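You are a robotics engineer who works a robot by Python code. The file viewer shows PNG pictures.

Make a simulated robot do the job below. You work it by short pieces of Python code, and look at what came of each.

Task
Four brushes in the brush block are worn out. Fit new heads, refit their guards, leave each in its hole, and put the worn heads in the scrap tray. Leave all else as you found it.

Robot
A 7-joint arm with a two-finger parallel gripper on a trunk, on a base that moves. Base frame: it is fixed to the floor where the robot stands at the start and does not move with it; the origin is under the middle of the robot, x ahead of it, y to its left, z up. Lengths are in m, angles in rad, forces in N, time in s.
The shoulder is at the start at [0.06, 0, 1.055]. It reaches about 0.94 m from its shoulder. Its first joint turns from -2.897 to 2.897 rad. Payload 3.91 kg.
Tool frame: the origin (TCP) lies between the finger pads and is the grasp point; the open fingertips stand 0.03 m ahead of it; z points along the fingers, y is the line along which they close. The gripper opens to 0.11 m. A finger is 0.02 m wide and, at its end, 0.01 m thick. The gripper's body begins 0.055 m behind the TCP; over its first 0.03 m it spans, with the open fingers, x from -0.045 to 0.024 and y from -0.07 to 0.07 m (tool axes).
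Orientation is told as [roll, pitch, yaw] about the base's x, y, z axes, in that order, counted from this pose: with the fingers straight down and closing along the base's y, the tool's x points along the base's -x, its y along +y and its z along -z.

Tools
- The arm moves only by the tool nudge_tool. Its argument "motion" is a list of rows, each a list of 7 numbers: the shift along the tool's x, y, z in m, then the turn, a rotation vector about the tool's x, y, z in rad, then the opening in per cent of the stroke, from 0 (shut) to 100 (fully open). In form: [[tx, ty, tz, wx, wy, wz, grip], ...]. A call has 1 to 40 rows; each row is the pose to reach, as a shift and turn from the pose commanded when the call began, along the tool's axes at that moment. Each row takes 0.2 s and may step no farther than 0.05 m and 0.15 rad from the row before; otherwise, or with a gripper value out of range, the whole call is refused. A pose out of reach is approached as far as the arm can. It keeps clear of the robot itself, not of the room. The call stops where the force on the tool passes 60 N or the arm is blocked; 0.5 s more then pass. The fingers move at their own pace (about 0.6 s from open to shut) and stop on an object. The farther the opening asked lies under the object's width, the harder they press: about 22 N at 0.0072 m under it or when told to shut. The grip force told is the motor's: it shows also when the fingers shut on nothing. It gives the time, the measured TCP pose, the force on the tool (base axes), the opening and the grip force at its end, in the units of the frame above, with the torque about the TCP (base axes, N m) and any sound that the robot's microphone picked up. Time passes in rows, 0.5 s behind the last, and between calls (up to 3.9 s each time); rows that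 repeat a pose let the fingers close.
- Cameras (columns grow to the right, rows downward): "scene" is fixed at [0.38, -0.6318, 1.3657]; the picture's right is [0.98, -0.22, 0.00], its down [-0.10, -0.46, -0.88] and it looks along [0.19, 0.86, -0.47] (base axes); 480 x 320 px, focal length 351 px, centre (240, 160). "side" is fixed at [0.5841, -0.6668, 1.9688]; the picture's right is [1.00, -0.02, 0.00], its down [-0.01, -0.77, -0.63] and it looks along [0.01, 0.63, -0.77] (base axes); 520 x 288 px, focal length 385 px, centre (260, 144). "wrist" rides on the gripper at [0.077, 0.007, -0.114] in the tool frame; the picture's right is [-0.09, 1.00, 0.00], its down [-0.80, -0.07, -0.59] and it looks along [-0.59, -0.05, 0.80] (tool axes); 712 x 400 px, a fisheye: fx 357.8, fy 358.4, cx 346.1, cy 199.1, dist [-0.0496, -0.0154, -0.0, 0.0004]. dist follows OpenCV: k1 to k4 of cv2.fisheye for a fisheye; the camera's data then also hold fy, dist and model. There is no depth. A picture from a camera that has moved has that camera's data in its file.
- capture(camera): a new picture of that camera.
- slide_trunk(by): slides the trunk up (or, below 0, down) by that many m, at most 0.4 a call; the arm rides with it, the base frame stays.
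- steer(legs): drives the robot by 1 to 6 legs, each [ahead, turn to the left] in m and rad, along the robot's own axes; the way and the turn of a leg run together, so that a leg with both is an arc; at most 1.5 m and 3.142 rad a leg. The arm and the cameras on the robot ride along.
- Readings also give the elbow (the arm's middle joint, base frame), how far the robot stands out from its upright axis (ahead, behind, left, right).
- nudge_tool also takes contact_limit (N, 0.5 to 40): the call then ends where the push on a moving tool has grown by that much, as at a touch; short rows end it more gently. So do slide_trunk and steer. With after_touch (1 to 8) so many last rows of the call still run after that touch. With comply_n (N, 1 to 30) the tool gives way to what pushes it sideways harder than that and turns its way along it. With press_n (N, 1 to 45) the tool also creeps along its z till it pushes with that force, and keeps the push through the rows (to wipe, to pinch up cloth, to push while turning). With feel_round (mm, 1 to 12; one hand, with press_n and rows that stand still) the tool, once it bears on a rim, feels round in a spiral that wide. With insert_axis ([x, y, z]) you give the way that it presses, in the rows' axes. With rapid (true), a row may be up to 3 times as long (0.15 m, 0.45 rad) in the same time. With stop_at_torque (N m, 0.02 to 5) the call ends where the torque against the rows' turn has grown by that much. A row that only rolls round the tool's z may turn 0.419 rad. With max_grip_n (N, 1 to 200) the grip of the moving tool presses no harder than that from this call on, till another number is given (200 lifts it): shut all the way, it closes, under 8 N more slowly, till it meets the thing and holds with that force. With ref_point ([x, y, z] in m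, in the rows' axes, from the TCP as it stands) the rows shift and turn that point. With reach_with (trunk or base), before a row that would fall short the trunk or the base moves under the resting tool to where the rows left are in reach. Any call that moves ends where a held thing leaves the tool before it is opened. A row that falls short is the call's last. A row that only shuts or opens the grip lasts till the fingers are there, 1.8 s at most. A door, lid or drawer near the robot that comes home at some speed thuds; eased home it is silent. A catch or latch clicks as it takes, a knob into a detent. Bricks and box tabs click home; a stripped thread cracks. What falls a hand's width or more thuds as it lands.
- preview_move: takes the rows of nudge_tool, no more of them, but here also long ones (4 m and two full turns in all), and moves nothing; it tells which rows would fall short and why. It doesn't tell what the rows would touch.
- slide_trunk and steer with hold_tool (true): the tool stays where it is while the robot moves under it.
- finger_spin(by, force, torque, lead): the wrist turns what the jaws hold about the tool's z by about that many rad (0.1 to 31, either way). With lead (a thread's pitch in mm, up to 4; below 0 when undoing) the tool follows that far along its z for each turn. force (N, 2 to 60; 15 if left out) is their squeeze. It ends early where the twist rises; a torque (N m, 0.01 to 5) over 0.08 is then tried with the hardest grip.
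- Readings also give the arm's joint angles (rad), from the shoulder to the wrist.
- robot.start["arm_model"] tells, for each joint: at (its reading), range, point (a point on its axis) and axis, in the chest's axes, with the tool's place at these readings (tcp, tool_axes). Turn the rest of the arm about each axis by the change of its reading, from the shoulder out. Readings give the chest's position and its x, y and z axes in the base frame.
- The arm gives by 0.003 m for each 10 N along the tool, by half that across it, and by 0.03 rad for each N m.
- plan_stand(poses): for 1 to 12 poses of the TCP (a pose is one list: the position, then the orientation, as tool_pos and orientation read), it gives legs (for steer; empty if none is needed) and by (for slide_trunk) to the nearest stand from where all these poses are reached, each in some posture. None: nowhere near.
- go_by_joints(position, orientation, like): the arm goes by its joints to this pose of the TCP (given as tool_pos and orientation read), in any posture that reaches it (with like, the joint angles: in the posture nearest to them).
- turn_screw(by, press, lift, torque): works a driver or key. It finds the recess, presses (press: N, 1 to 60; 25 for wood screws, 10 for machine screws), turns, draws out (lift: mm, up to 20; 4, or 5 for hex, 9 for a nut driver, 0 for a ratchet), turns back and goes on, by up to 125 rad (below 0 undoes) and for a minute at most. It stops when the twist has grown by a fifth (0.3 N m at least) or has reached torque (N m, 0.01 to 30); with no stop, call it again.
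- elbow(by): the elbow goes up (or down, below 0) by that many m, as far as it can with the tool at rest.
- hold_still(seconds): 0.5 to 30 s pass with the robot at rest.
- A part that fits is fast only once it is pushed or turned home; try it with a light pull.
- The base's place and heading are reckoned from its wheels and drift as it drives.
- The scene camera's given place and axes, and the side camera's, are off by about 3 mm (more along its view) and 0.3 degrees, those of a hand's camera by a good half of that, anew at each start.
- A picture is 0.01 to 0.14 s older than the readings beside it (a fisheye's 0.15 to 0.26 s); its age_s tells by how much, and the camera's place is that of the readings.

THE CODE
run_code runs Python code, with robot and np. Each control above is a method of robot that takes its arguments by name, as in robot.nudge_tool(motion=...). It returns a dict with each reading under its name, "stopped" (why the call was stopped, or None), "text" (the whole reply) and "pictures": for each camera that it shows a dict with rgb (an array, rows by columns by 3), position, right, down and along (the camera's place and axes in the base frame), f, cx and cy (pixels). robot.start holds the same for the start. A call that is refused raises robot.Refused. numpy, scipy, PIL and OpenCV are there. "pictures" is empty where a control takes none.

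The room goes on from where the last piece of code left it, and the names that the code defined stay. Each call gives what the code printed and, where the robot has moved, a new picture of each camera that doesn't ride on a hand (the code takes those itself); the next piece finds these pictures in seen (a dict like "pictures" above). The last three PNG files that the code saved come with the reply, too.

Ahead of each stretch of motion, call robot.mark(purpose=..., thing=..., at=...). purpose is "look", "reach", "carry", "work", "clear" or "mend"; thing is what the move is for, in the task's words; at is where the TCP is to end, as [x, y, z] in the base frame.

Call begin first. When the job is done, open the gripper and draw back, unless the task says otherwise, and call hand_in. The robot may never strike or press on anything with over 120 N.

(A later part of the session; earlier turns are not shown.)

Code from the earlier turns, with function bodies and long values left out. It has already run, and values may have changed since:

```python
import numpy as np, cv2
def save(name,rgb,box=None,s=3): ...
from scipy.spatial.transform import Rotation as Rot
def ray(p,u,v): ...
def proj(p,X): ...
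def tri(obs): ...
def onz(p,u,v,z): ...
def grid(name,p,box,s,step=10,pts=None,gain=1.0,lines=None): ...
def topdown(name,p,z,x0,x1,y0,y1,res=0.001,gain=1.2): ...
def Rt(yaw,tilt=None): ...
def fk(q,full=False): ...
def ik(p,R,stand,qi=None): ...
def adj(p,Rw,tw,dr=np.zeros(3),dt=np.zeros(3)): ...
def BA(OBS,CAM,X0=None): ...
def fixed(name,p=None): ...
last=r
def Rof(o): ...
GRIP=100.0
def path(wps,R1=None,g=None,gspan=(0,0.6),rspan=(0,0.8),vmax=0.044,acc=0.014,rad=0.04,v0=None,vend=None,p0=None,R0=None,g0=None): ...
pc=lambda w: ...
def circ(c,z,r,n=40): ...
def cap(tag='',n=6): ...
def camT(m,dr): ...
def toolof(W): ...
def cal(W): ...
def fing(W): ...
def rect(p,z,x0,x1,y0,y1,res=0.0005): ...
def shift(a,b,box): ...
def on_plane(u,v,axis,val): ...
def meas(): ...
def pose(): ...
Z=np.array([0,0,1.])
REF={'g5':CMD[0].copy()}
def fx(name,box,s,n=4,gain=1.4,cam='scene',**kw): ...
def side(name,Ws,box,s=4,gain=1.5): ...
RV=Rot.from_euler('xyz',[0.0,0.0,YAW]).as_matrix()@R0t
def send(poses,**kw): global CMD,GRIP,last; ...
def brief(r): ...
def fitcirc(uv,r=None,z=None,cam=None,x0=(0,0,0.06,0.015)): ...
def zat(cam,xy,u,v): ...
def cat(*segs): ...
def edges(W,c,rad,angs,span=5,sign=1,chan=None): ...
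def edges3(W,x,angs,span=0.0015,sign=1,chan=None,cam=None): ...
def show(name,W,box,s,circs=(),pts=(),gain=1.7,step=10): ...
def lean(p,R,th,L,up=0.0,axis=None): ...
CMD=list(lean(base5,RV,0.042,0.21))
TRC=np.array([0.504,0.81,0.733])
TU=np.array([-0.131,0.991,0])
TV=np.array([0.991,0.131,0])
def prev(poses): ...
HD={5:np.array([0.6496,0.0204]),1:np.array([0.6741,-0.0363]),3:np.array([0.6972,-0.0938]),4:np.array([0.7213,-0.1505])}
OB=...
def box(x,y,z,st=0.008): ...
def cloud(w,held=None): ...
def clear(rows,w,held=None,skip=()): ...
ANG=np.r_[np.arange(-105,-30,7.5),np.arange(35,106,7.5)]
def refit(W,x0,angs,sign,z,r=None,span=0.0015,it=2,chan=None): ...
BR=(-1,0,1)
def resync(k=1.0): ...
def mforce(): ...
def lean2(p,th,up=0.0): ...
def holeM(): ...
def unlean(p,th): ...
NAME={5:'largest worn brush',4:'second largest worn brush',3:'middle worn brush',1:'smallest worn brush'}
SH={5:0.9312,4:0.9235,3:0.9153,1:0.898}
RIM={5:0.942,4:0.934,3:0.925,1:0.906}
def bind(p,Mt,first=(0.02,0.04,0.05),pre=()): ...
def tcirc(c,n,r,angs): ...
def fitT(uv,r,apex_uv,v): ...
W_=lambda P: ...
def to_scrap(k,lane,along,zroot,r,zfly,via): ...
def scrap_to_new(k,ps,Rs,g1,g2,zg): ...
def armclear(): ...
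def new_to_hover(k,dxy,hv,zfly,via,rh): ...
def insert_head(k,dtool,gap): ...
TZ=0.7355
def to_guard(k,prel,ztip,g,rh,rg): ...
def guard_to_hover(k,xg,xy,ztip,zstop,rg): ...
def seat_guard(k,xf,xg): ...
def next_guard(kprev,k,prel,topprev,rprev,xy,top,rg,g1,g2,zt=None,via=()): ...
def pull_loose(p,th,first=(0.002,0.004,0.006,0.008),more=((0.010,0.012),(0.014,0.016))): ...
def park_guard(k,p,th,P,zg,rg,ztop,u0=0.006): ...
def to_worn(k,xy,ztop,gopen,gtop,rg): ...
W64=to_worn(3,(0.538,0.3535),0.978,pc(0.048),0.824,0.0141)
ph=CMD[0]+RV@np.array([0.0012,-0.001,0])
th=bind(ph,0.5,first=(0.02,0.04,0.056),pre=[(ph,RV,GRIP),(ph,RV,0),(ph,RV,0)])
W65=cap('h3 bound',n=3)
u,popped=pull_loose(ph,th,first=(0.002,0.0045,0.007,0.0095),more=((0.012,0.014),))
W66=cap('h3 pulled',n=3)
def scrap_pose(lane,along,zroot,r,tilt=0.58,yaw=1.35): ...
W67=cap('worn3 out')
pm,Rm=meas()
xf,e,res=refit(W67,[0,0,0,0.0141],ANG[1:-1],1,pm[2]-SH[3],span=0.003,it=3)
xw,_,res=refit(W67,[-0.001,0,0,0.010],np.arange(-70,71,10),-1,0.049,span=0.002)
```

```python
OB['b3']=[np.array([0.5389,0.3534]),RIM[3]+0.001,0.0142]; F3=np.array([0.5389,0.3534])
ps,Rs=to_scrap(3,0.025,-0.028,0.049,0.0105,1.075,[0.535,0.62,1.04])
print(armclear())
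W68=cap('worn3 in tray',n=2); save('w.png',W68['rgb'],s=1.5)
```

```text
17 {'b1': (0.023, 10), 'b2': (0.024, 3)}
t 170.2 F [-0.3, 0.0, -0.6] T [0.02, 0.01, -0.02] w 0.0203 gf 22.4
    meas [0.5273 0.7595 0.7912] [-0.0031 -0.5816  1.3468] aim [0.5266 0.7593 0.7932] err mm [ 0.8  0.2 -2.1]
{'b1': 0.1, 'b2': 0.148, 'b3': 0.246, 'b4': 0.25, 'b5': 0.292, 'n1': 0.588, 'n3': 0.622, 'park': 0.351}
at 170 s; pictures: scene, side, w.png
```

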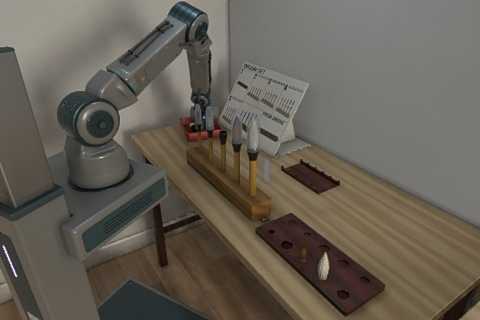

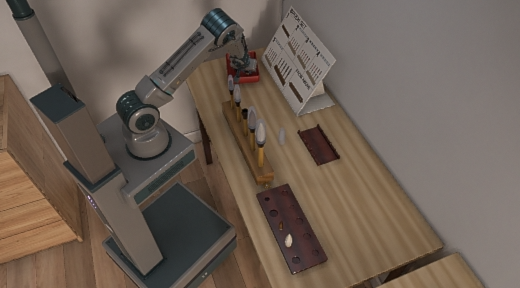

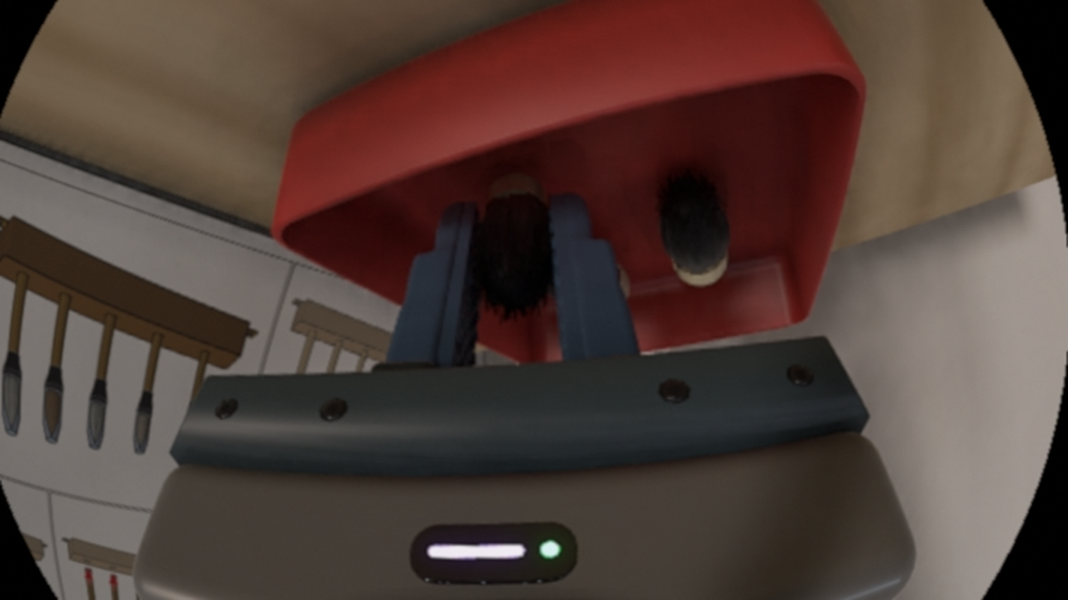

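```python
HD[3]=HD[3]+np.array([0,-0.0012]); HD[1]=HD[1]+np.array([0,-0.0006])
def scrap_to_new(k,ps,Rs,g1,g2,zg):
    gp=np.array([*HD[k],zg])
    r2=path([ps-Rs[:,2]*0.02+Z*0.12,[0.58,0.56,1.10],[0.645,0.14,1.10],[*HD[k],0.95],gp],RV,g=g2,g0=g1,gspan=(0.25,0),rad=[0.08,0.12,0.1,0.06],rspan=(0.05,0.45),vend=0.003,vmax=0.048,acc=0.012,p0=ps,R0=Rs)
    c=clear(r2,g2*0.0011); print(len(r2),c); assert all(v[0]>=0.012 for kk,v in c.items() if kk!='n%d'%k)
    robot.mark(purpose='clear',thing=NAME[k]+': worn head',at=list(ps))
    send([(ps,Rs,g1)])
    Wt=cap('worn%d released'%k,n=2)
    robot.mark(purpose='reach',thing=NAME[k]+': new head',at=list(gp))
    send(r2); print(armclear())
    return Wt,cap('at new%d'%k)
Wt,W69=scrap_to_new(3,ps,Rs,pc(0.034),pc(0.048),0.7945)
save('b.png',Wt['rgb'],s=1.2)
pm,Rm=meas(); zt=pm[2]-0.7545
x,e,res=refit(W69,[0,0,0,0.0102],np.arange(-75,76,10),-1,zt,span=0.003,it=3); print(x.round(5),res)
show('a.png',W69,(290,90,400,250),6,[x],e,gain=1.6)
Dq=fx('c.png',(218,44,268,90),14,n=8,gain=1.6,step=5,cam='side')
```

```text
30 {'b5': (0.025, 18), 'n1': (0.036, 29), 'n3': (0.01, 29)}
t 170.7 F [0.2, 0.3, -0.1] T [-0.01, -0.01, 0.0] w 0.0344 gf 0.0
    mean force: [-0.05, 0.24, 0.26]
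    meas [0.5273 0.7596 0.7912] [-0.0033 -0.5815  1.3476] aim [0.5266 0.7593 0.7932] err mm [ 0.7  0.3 -2.1]
t 177.0 F [-0.3, 0.1, 0.0] T [-0.01, 0.0, -0.01] w 0.0474 gf 0.2
    meas [ 0.6936 -0.0955  0.7957] [-0.0069  0.0019  1.3851] aim [ 0.6944 -0.0955  0.7945] err mm [-0.8  0.   1.2]
{'b1': 0.369, 'b2': 0.315, 'b3': 0.313, 'b4': 0.221, 'b5': 0.172, 'n1': 0.198, 'n3': 0.171, 'park': 0.443}
[ 0.00233 -0.00025  0.04031  0.00745] 0.20923076923076925
at 177 s; pictures: scene, side, b.png, a.png, c.png
```

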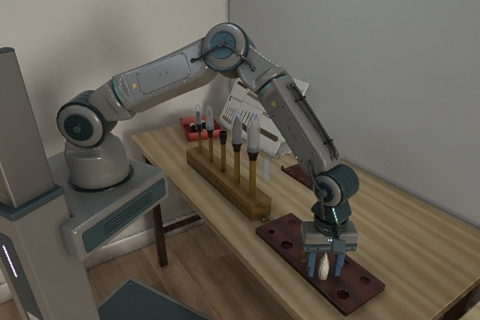

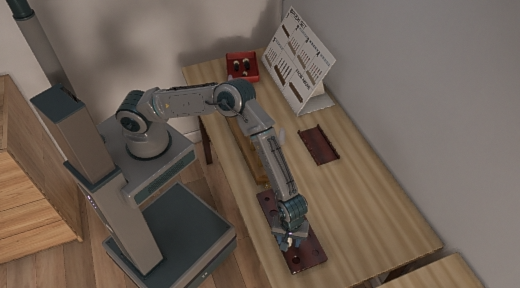

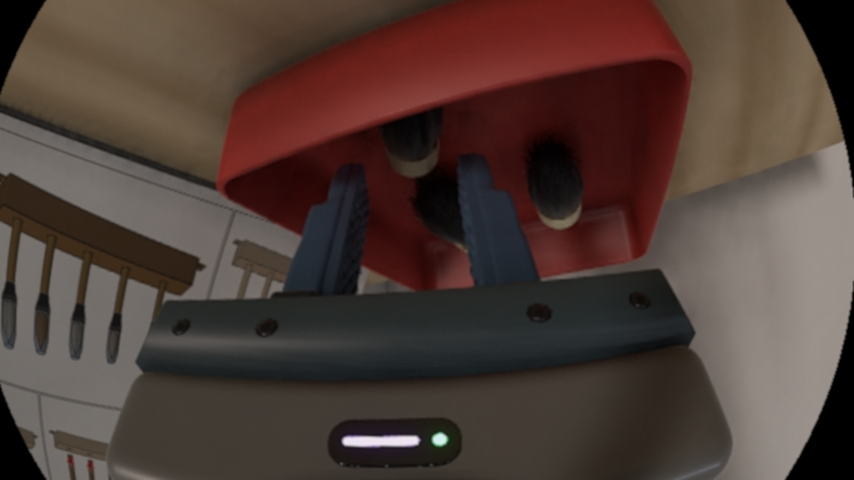

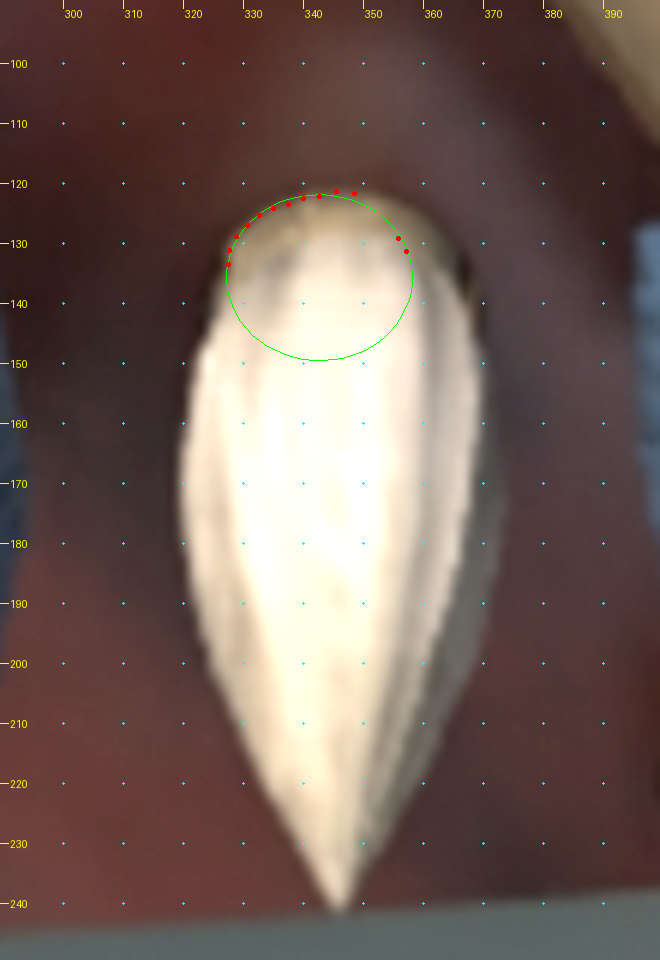

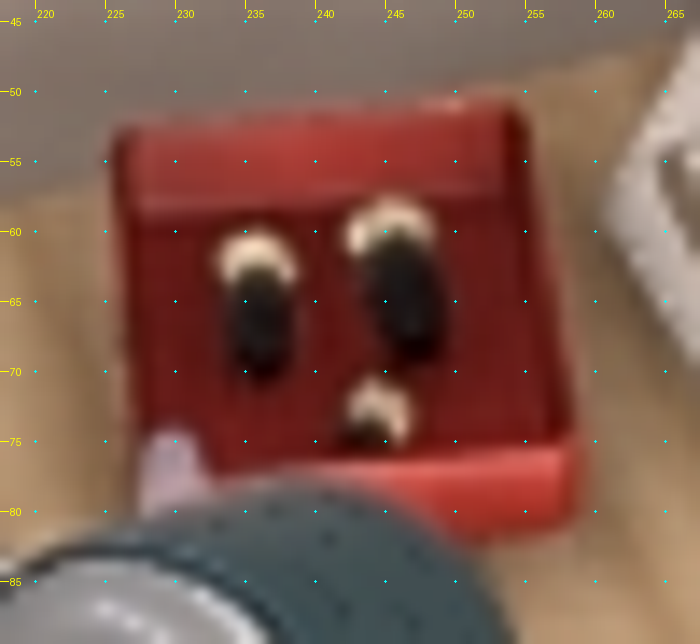

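```python
x,res=fitcirc([(346.5,121),(326.7,134),(366.3,135),(334,124.3),(359,124.5)],z=zt); print(x.round(4),res,on_plane(346.5,172,0,0).round(4))
def new_to_hover(k,dxy,hv,zfly,via,rh,gn=16):
    p0=CMD[0]+RV@np.array([*dxy,0])
    rows=path([[*p0[:2],0.91]]+via+[[*hv[:2],zfly],hv],RV,g=0,g0=0,rad=[0.07]+[0.09]*len(via)+[0.035],v0=0.006,vend=0.003,acc=0.011,vmax=0.048,p0=p0)
    c=clear(rows,2*rh,(rh,0.054),skip=('b%d'%k,'n%d'%k)); print(len(rows),c); assert all(v[0]>=0.012 for v in c.values())
    send([(p0,RV,GRIP),(p0,RV,0),(p0,RV,0)],max_grip_n=gn)
    Wg=cap('new%d gripped'%k,n=2)
    del OB['n%d'%k]
    robot.mark(purpose='carry',thing=NAME[k]+': new head',at=list(hv))
    send(rows); print(armclear())
    return Wg,cap('new%d hover'%k)
Wg,W70=new_to_hover(3,(x[0],x[1]),np.array([*F3,0.9875]),1.10,[[0.632,0.10,1.125],[0.585,0.23,1.125]],0.011)
pm,Rm=meas()
xf,e,res=refit(W70,[0.0,0,0,0.0141],ANG[1:-1],1,pm[2]-SH[3],span=0.003,it=3); print('shoulder',xf.round(5),res)
xr,e3,res=refit(W70,[0,0.0,0,0.0103],np.arange(-70,71,10),-1,0.051,span=0.002,it=3); print('root',xr.round(5),res)
show('a.png',W70,(300,70,390,160),11,[xf,xr],np.r_[e,e3],gain=1.7,step=5)
q=fx('b.png',(207,100,240,152),18,n=8,gain=1.6,step=5)
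```

```text
[0.0003 0.0013 0.0403 0.0099] [-0.11 -0.02 -0.02  0.08  0.07] [0.     0.0013 0.0112]
21 {'b4': (0.03, 15), 'b5': (0.028, 13), 'n1': (0.036, 2)}
t 178.7 F [-0.1, 0.2, 0.8] T [-0.01, -0.01, -0.01] w 0.0219 gf 13.2
    mean force: [-0.1, -0.03, 0.22]
    meas [ 0.6934 -0.0969  0.7969] [-0.0072  0.0019  1.3842] aim [ 0.6931 -0.0956  0.7945] err mm [ 0.4 -1.3  2.4]
t 183.2 F [0.3, 0.7, -0.2] T [0.0, -0.01, -0.01] w 0.0219 gf 13.1
    meas [0.5394 0.3529 0.9866] [-4.900e-03  3.000e-04  1.384e+00] aim [0.5389 0.3534 0.9875] err mm [ 0.5 -0.5 -0.9]
{'b1': 0.262, 'b2': 0.211, 'b3': 0.26, 'b4': 0.179, 'b5': 0.206, 'n1': 0.557, 'park': 0.389}
shoulder [0.00042 0.00214 0.06581 0.01402] 0.05777777777777778
root [5.12e-03 7.00e-05 5.10e-02 5.33e-03] 0.14833333333333334
at 183 s; pictures: scene, side, a.png, b.png
```

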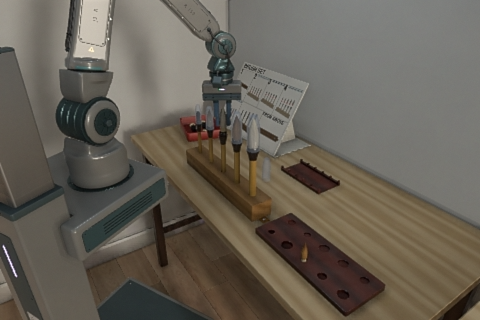

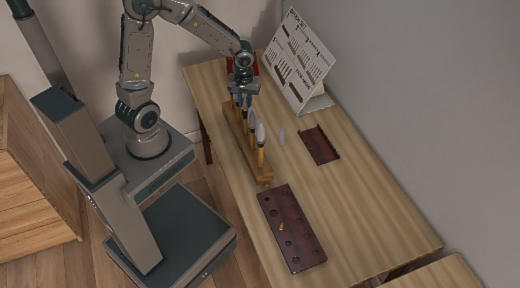

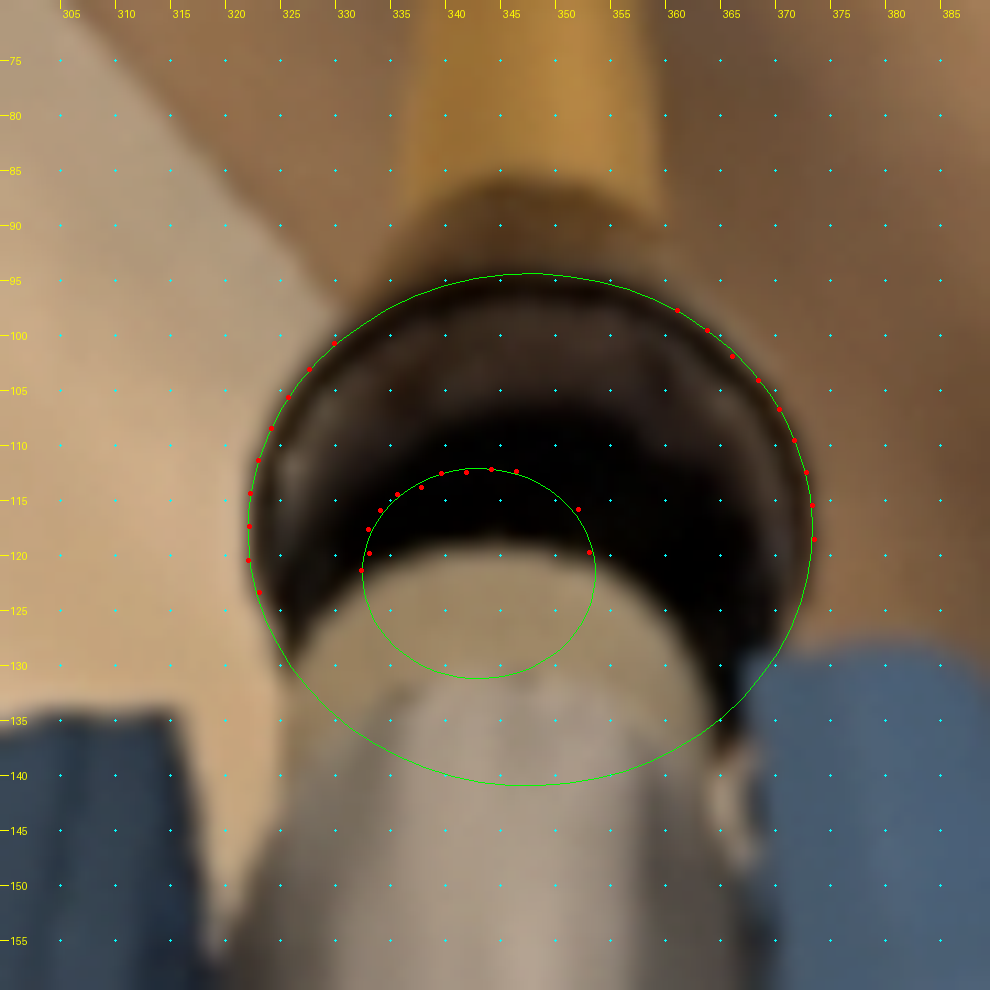

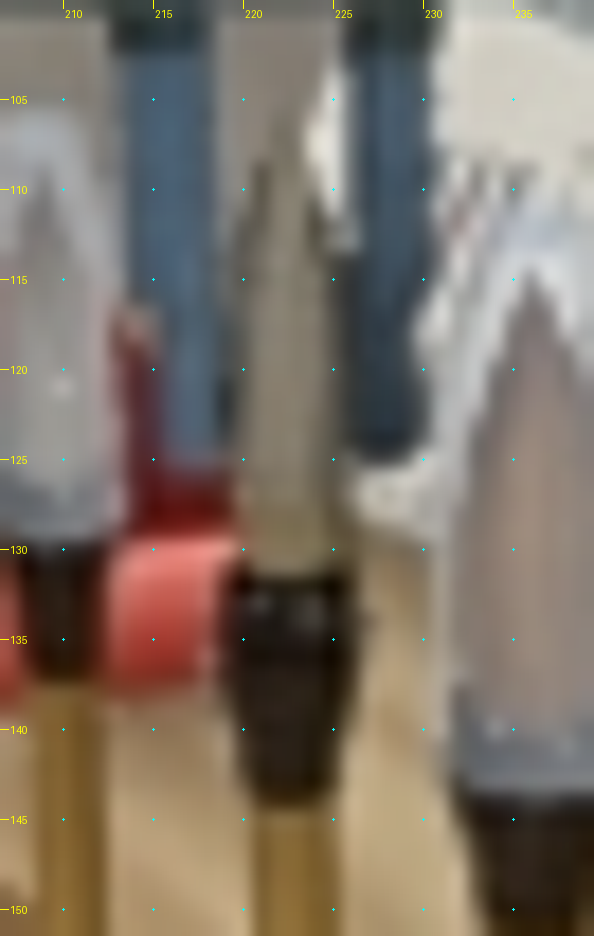

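```python
xr,e3,res=refit(W70,[-0.0038,0.0003,0,0.0103],np.arange(-60,81,10),-1,0.052,span=0.001,it=2); print('root',xr.round(5),res)
print((xf[:3]-xr[:3]).round(4))
show('a.png',W70,(300,80,390,250),6,[xf,xr],np.r_[e,e3],gain=1.7,step=5)
side('b.png',[W69,Wg,W70],(295,95,395,250),4.5,1.5)
```

```text
root [-4.04e-03 -2.00e-05  5.20e-02  1.02e-02] 0.07000000000000002
[0.0045 0.0022 0.0138]
at 183 s; pictures: a.png, b.png
```

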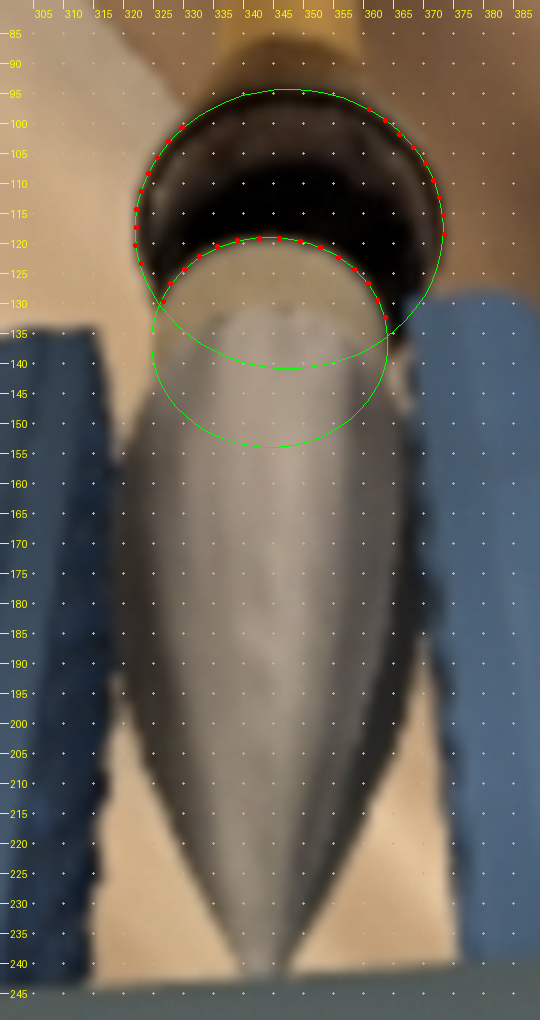

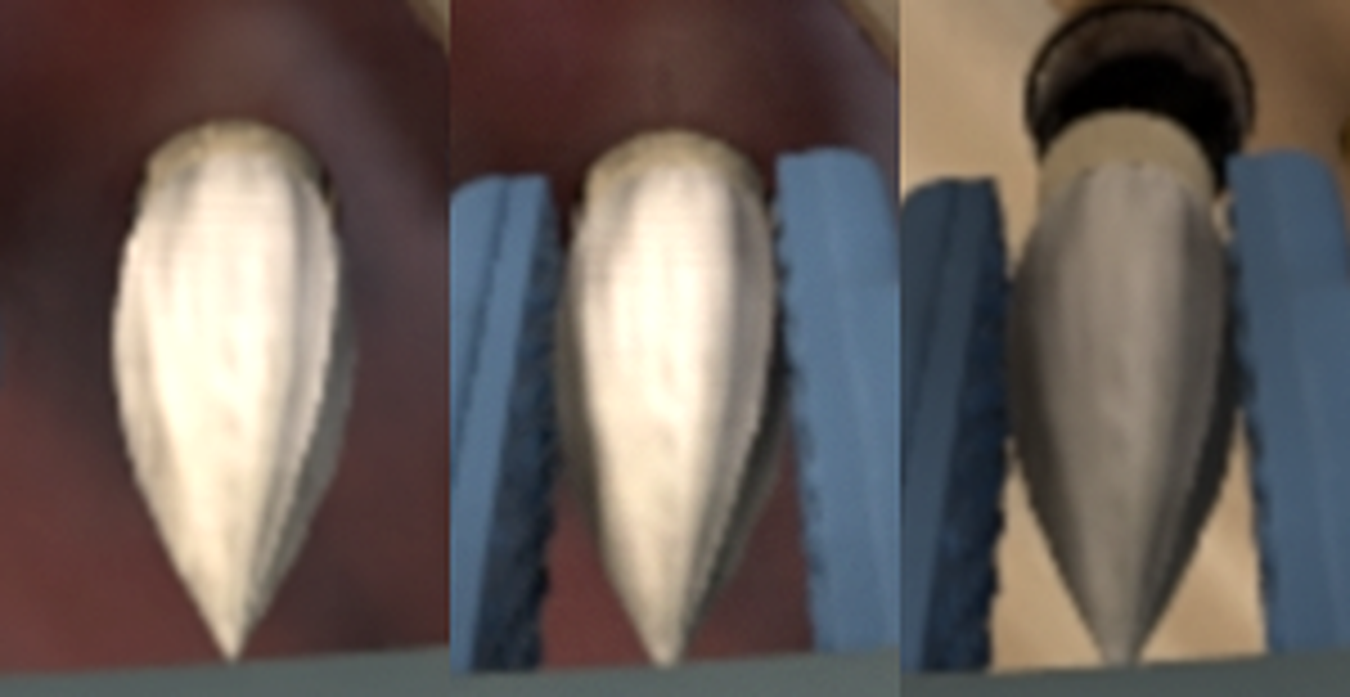

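```python
def insert_head(k,dtool,gap,depth=0.011):
    p0=CMD[0].copy(); p1=p0+RV@np.array([*dtool,0])
    robot.mark(purpose='work',thing=NAME[k]+': new head',at=list(p1-Z*(gap+depth)))
    rows=[(p0+(p1-p0)*0.7,RV,0),(p1-Z*gap*0.3,RV,0)]+[(p1-Z*(gap+d),RV,0) for d in(-0.001,0.0015,0.004,0.008,0.012,0.016,0.020)]
    r=send(rows,contact_limit=6); CMD[0][:2]=p1[:2]; tr=p0[2]-CMD[0][2]; print('travel',tr.round(4))
    if tr>gap+0.004:
        p2=CMD[0].copy(); dd=(0.002,0.004) if 'snap' in r['text'] else (0.004,0.0075,0.0075)
        send([(p2-Z*d,RV,0) for d in dd])
    return cap('new%d in'%k,n=4)
W71=insert_head(3,(0.0042,0.0021),0.004)
side('a.png',[W64,W70,W71],(295,70,395,200),5,1.7)
q=fx('b.png',(207,100,240,152),18,n=8,gain=1.6,step=5)
```

```text
t 185.5 F [0.1, 0.0, 1.2] T [0.03, -0.03, -0.02] w 0.0219 gf 13.3
    heard: snap | stopped in row 9: the force on the tool changed by as much as was asked; the commanded pose now lies on the row's line, as far along as the tool got
    meas [0.536  0.3497 0.9703] [-6.400e-03  3.000e-04  1.383e+00] aim [0.5361 0.3496 0.9635] err mm [-0.1  0.1  6.8]
travel 0.0172
t 186.2 F [0.4, -0.1, 11.1] T [0.08, 0.01, -0.07] w 0.0219 gf 13.4
    meas [0.5374 0.3493 0.9704] [-8.3000e-03 -7.0000e-04  1.3863e+00] aim [0.5361 0.3496 0.9663] err mm [ 1.3 -0.4  4.1]
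at 186 s; pictures: scene, side, a.png, b.png
```

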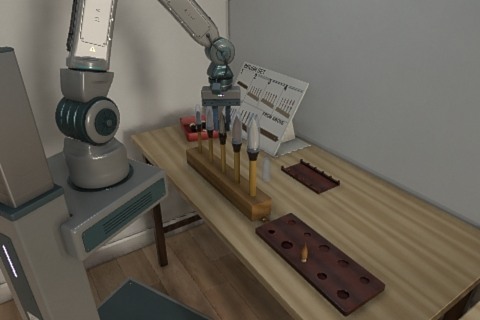

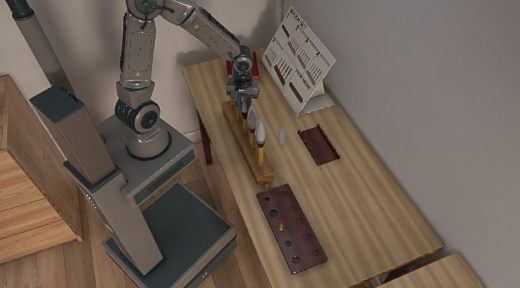

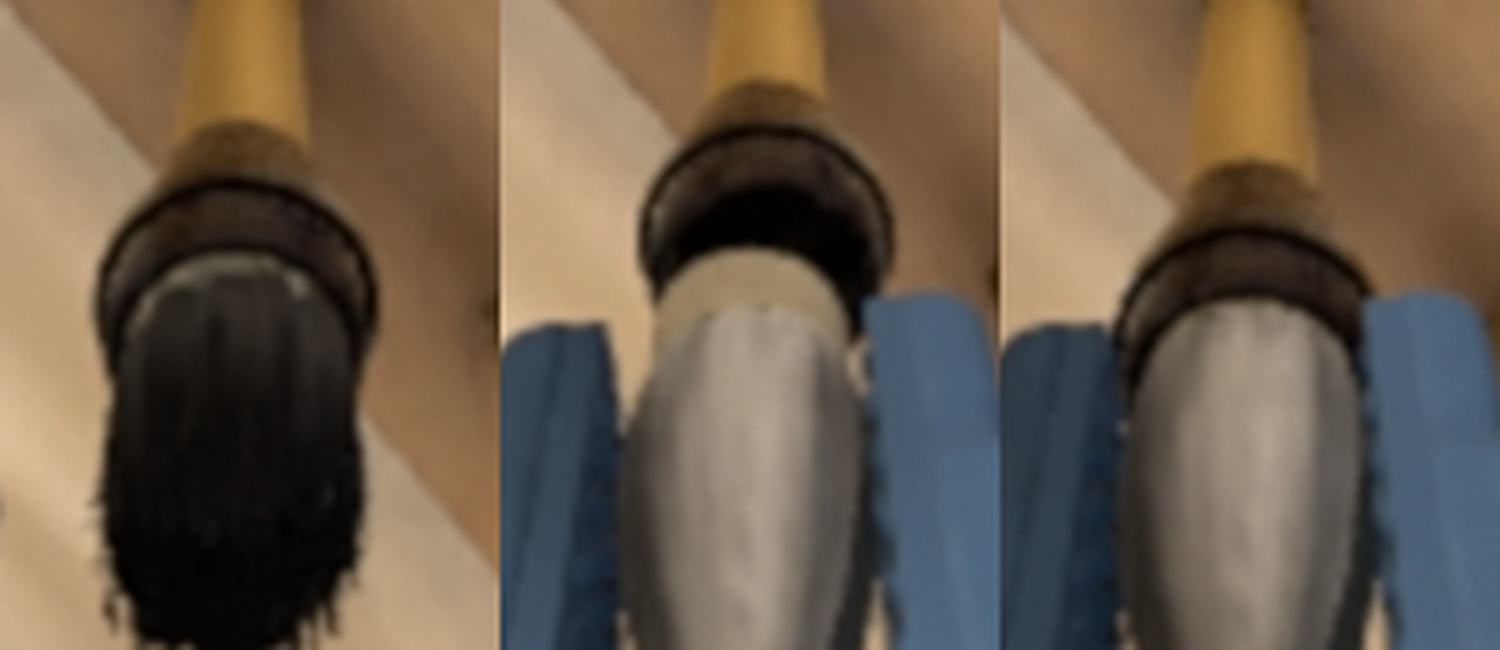

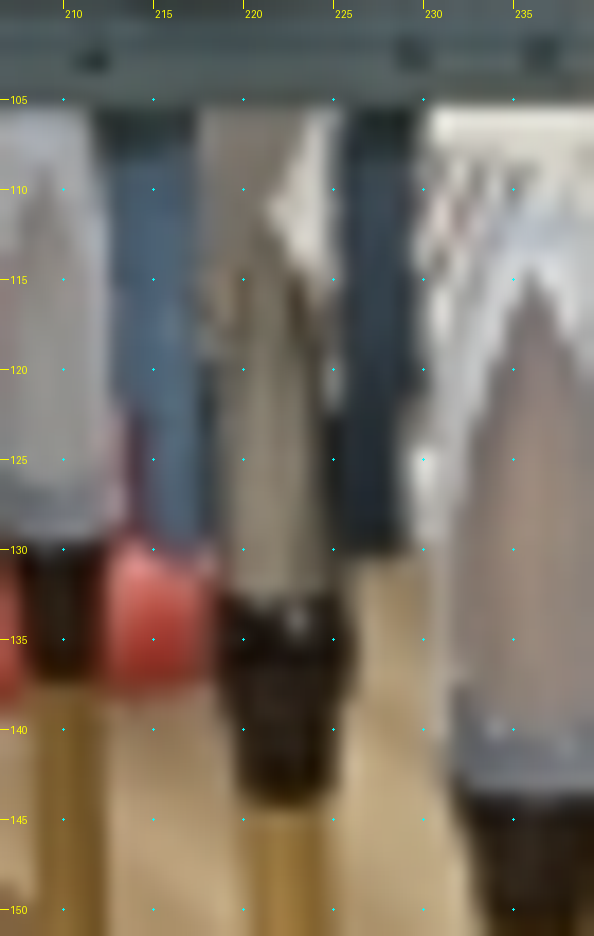

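```python
def to_guard(k,prel,axy,ztip,g,rh,rg):
    OB['b%d'%k]=[np.array(axy),ztip,rh]
    gp=REF['park%d'%k].copy()
    robot.mark(purpose='reach',thing=NAME[k]+': guard',at=list(gp))
    zt=ztip+0.07
    rows=[(prel,RV,0),(prel,RV,g)]+path([[*prel[:2],zt],[*gp[:2],zt-0.01],gp],RV,g=g,g0=g,p0=prel,rad=[0.03,0.09],v0=0.008,vend=0.003,acc=0.012)
    c=clear(rows,g*0.0011); print(c); assert all(v[0]>=0.004 for v in c.values())
    send(rows); print(armclear())
    W=cap('at parked g%d'%k); pm,Rm=meas()
    xg,e,res=refit(W,[0,0,0,rg],np.arange(-80,81,10),-1,pm[2]-TZ,chan=BR,span=0.004,it=3,r=rg); print('guard',xg.round(5),res)
    show('a.png',W,(285,70,405,200),7,[xg],e,gain=1.5); return W,xg
W72,xg=to_guard(3,CMD[0]+Z*0.004,(0.5378,0.3534),0.999,pc(0.048),0.0115,0.0141)
```

```text
{'b2': (0.035, 0), 'b3': (0.011, 0), 'b4': (0.024, 1), 'park': (0.01, 13)}
t 190.2 F [0.5, 0.5, 0.3] T [0.01, -0.04, -0.02] w 0.0477 gf 0.1
    meas [0.6831 0.3604 0.7838] [-0.0073 -0.0033  1.3851] aim [0.682  0.362  0.7819] err mm [ 1.1 -1.6  1.9]
{'b1': 0.209, 'b2': 0.14, 'b3': 0.101, 'b4': 0.096, 'b5': 0.142, 'n1': 0.428, 'park': 0.165}
guard [-1.270e-03  7.000e-05  4.831e-02  1.410e-02] 0.3225
at 190 s; pictures: scene, side, a.png
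```

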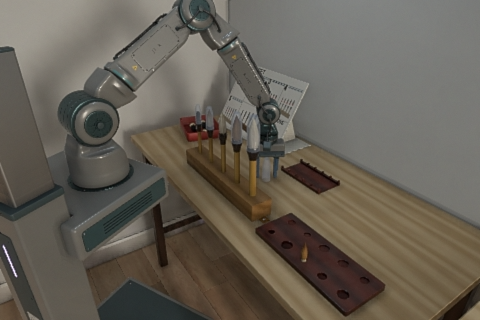

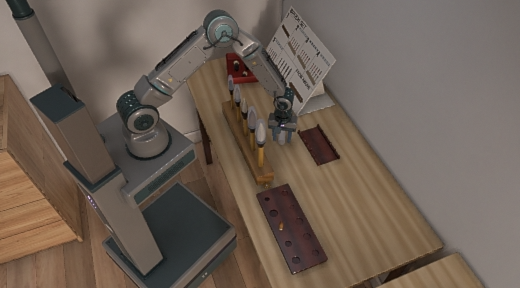

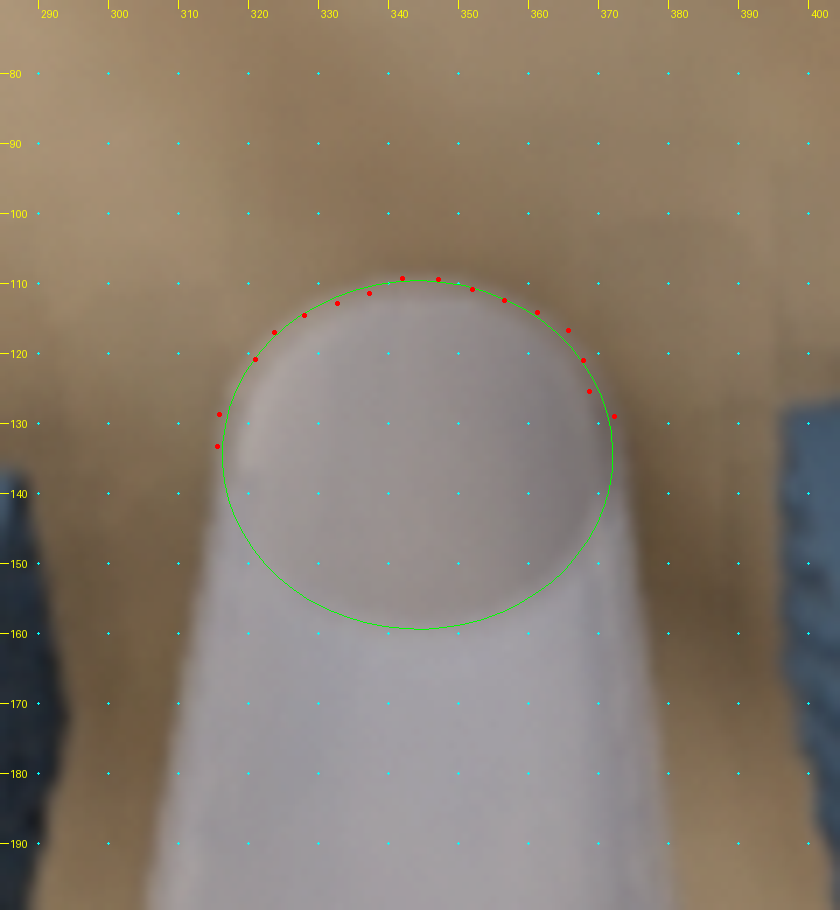

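```python
def guard_to_hover(k,xg,xy,ztip,zstop,rg):
    p0=CMD[0]+RV@np.array([xg[0],xg[1]+0.0002,0]); zg=xg[2]
    send([(p0,RV,0),(p0,RV,0)],max_grip_n=200)
    W=cap('g%d regripped'%k); zg=(zg+meas()[0][2]-TZ)/2
    x,e,res=refit(W,[0,0,0,rg],np.arange(-80,81,10),-1,zg,chan=BR,r=rg,span=0.003,it=3); print('in hand',x.round(5),res)
    del OB['park']
    hv=np.array([*xy,zstop+zg]); hv[:2]-=(RV@np.array([x[0],x[1],0]))[:2]; zt=ztip+zg+0.03
    robot.mark(purpose='carry',thing=NAME[k]+': guard',at=[*hv[:2],SH[k]+zg])
    r1=path([[*p0[:2],zt],[*hv[:2],zt],hv],RV,rad=[0.09,0.02],v0=0.008,vend=0.003,acc=0.009)
    c=clear([q for q in r1 if np.linalg.norm(q[0][:2]-hv[:2])>0.001],2*rg,(rg,zg)); print(len(r1),c); assert all(v[0]>=0.008 for v in c.values())
    send(r1)
    return x,cap('g%d near'%k)
def look_guard(k,W,xg,rs,box=(295,45,395,175),s=8,span=0.003):
    pm,Rm=meas()
    xf,e,res=refit(W,[xg[0],xg[1],0,rs],np.r_[np.arange(-75,-25,5),np.arange(30,61,5)],1,pm[2]-SH[k],r=rs,span=span,it=3); print('shoulder',xf.round(5),res)
    x2,e2,res=refit(W,xg,np.arange(-70,71,10),-1,xg[2],r=xg[3],span=0.0008,chan=BR); print('guard',x2.round(5),res,'diff',(xf[:3]-xg[:3]).round(4))
    show('a.png',W,box,s,[xf,xg],np.r_[e,e2],gain=1.8,step=5); return xf
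xg,W73=guard_to_hover(3,xg,(0.5382,0.3534),0.999,0.974,0.0141)
xf=look_guard(3,W73,xg,0.0141)
q=fx('b.png',(207,90,240,152),15,n=8,gain=1.4,step=5)
```

```text
t 190.9 F [0.0, -0.5, 0.4] T [-0.05, 0.02, -0.01] w 0.0279 gf 22.1
    meas [0.6827 0.3621 0.784 ] [-0.0082 -0.0023  1.3849] aim [0.682  0.3633 0.7819] err mm [ 0.8 -1.2  2.1]
in hand [-0.00087 -0.00014  0.04887  0.0141 ] 0.27176470588235296
16 {'b3': (0.029, 11)}
t 194.4 F [-0.4, 0.3, -0.5] T [0.0, -0.01, 0.03] w 0.0279 gf 21.9
    meas [0.5398 0.3528 1.0234] [-0.0058 -0.0026  1.3851] aim [0.5379 0.3526 1.0229] err mm [1.9 0.2 0.5]
shoulder [0.00079 0.00092 0.10314 0.0141 ] 0.04062500000000001
guard [-0.0008  -0.00013  0.04887  0.0141 ] 0.10416666666666669 diff [0.0017 0.0011 0.0543]
at 194 s; pictures: scene, side, a.png, b.png
```

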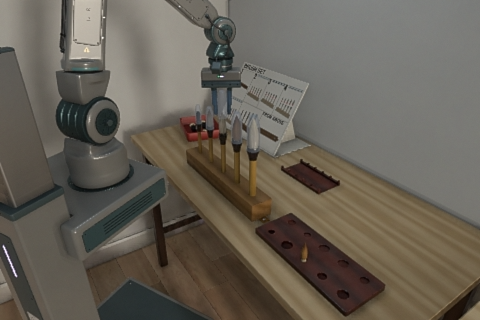

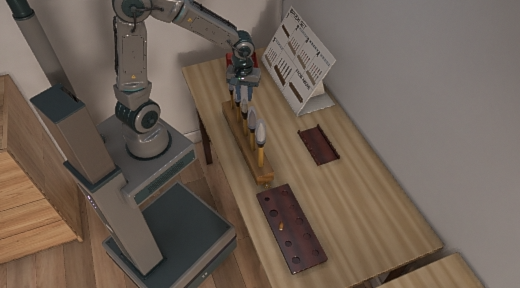

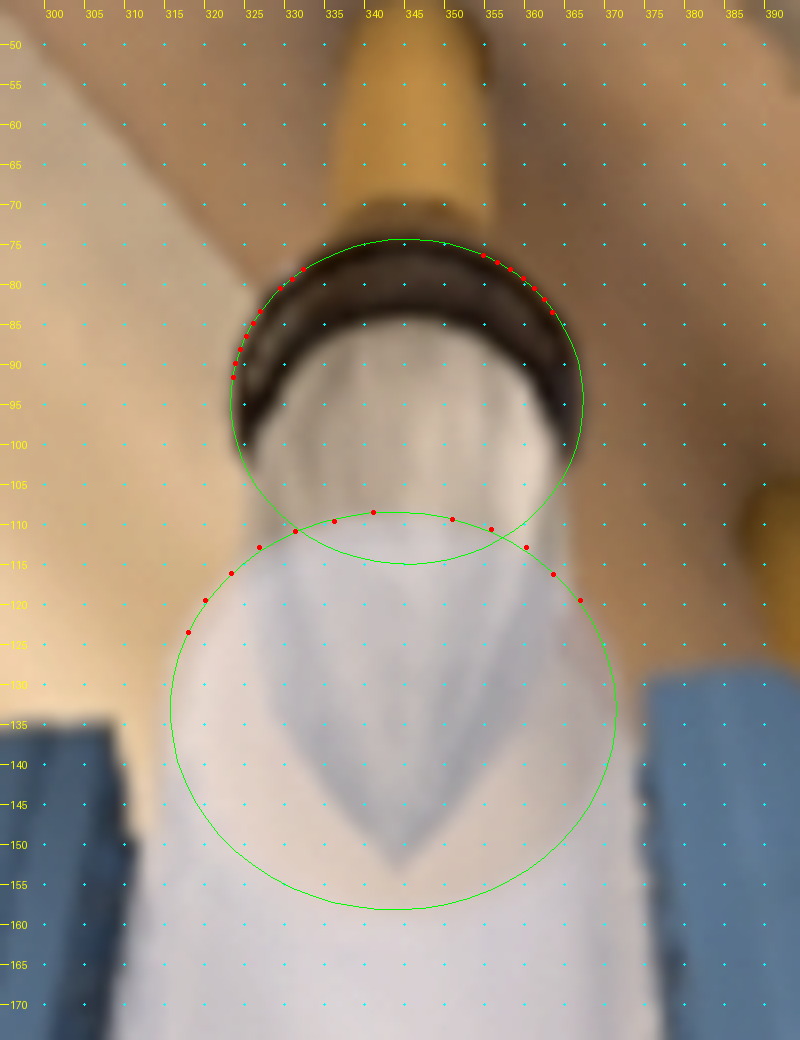

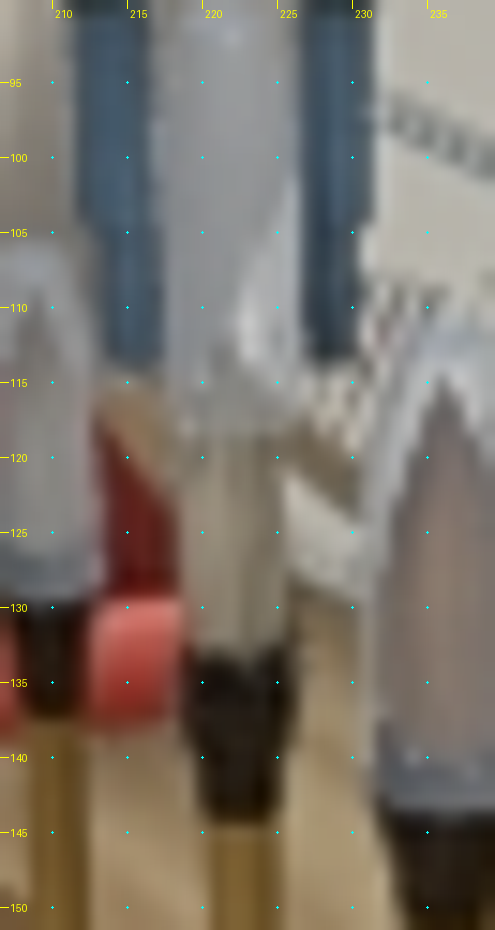

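```python
def guard_down(k,dt,D):
    p0=CMD[0].copy(); p1=p0+RV@np.array([*dt,0])
    robot.mark(purpose='work',thing=NAME[k]+': guard',at=[*p1[:2],SH[k]+xg[2]])
    send([(p1-Z*D*f,RV,0) for f in(0.1,0.3,0.55,0.78,0.93,1.0)])
    return cap('g%d over rim'%k)
W74=guard_down(3,(0.0011,0.0008),0.0405)
xf=look_guard(3,W74,xg,0.0141,box=(305,80,385,150),s=13,span=0.002)
```

```text
t 196.0 F [-0.4, -0.2, -0.1] T [-0.02, -0.04, 0.01] w 0.0279 gf 22.4
    meas [0.5372 0.3509 0.9823] [-5.4000e-03 -1.0000e-03  1.3838e+00] aim [0.5369 0.3516 0.9824] err mm [ 0.2 -0.8 -0.1]
shoulder [-7.800e-04 -4.000e-05  6.252e-02  1.410e-02] 0.1553333333333333
guard [-6.100e-04 -9.000e-05  4.887e-02  1.410e-02] 0.1823076923076923 diff [0.0001 0.0001 0.0136]
at 196 s; pictures: scene, side, a.png
```

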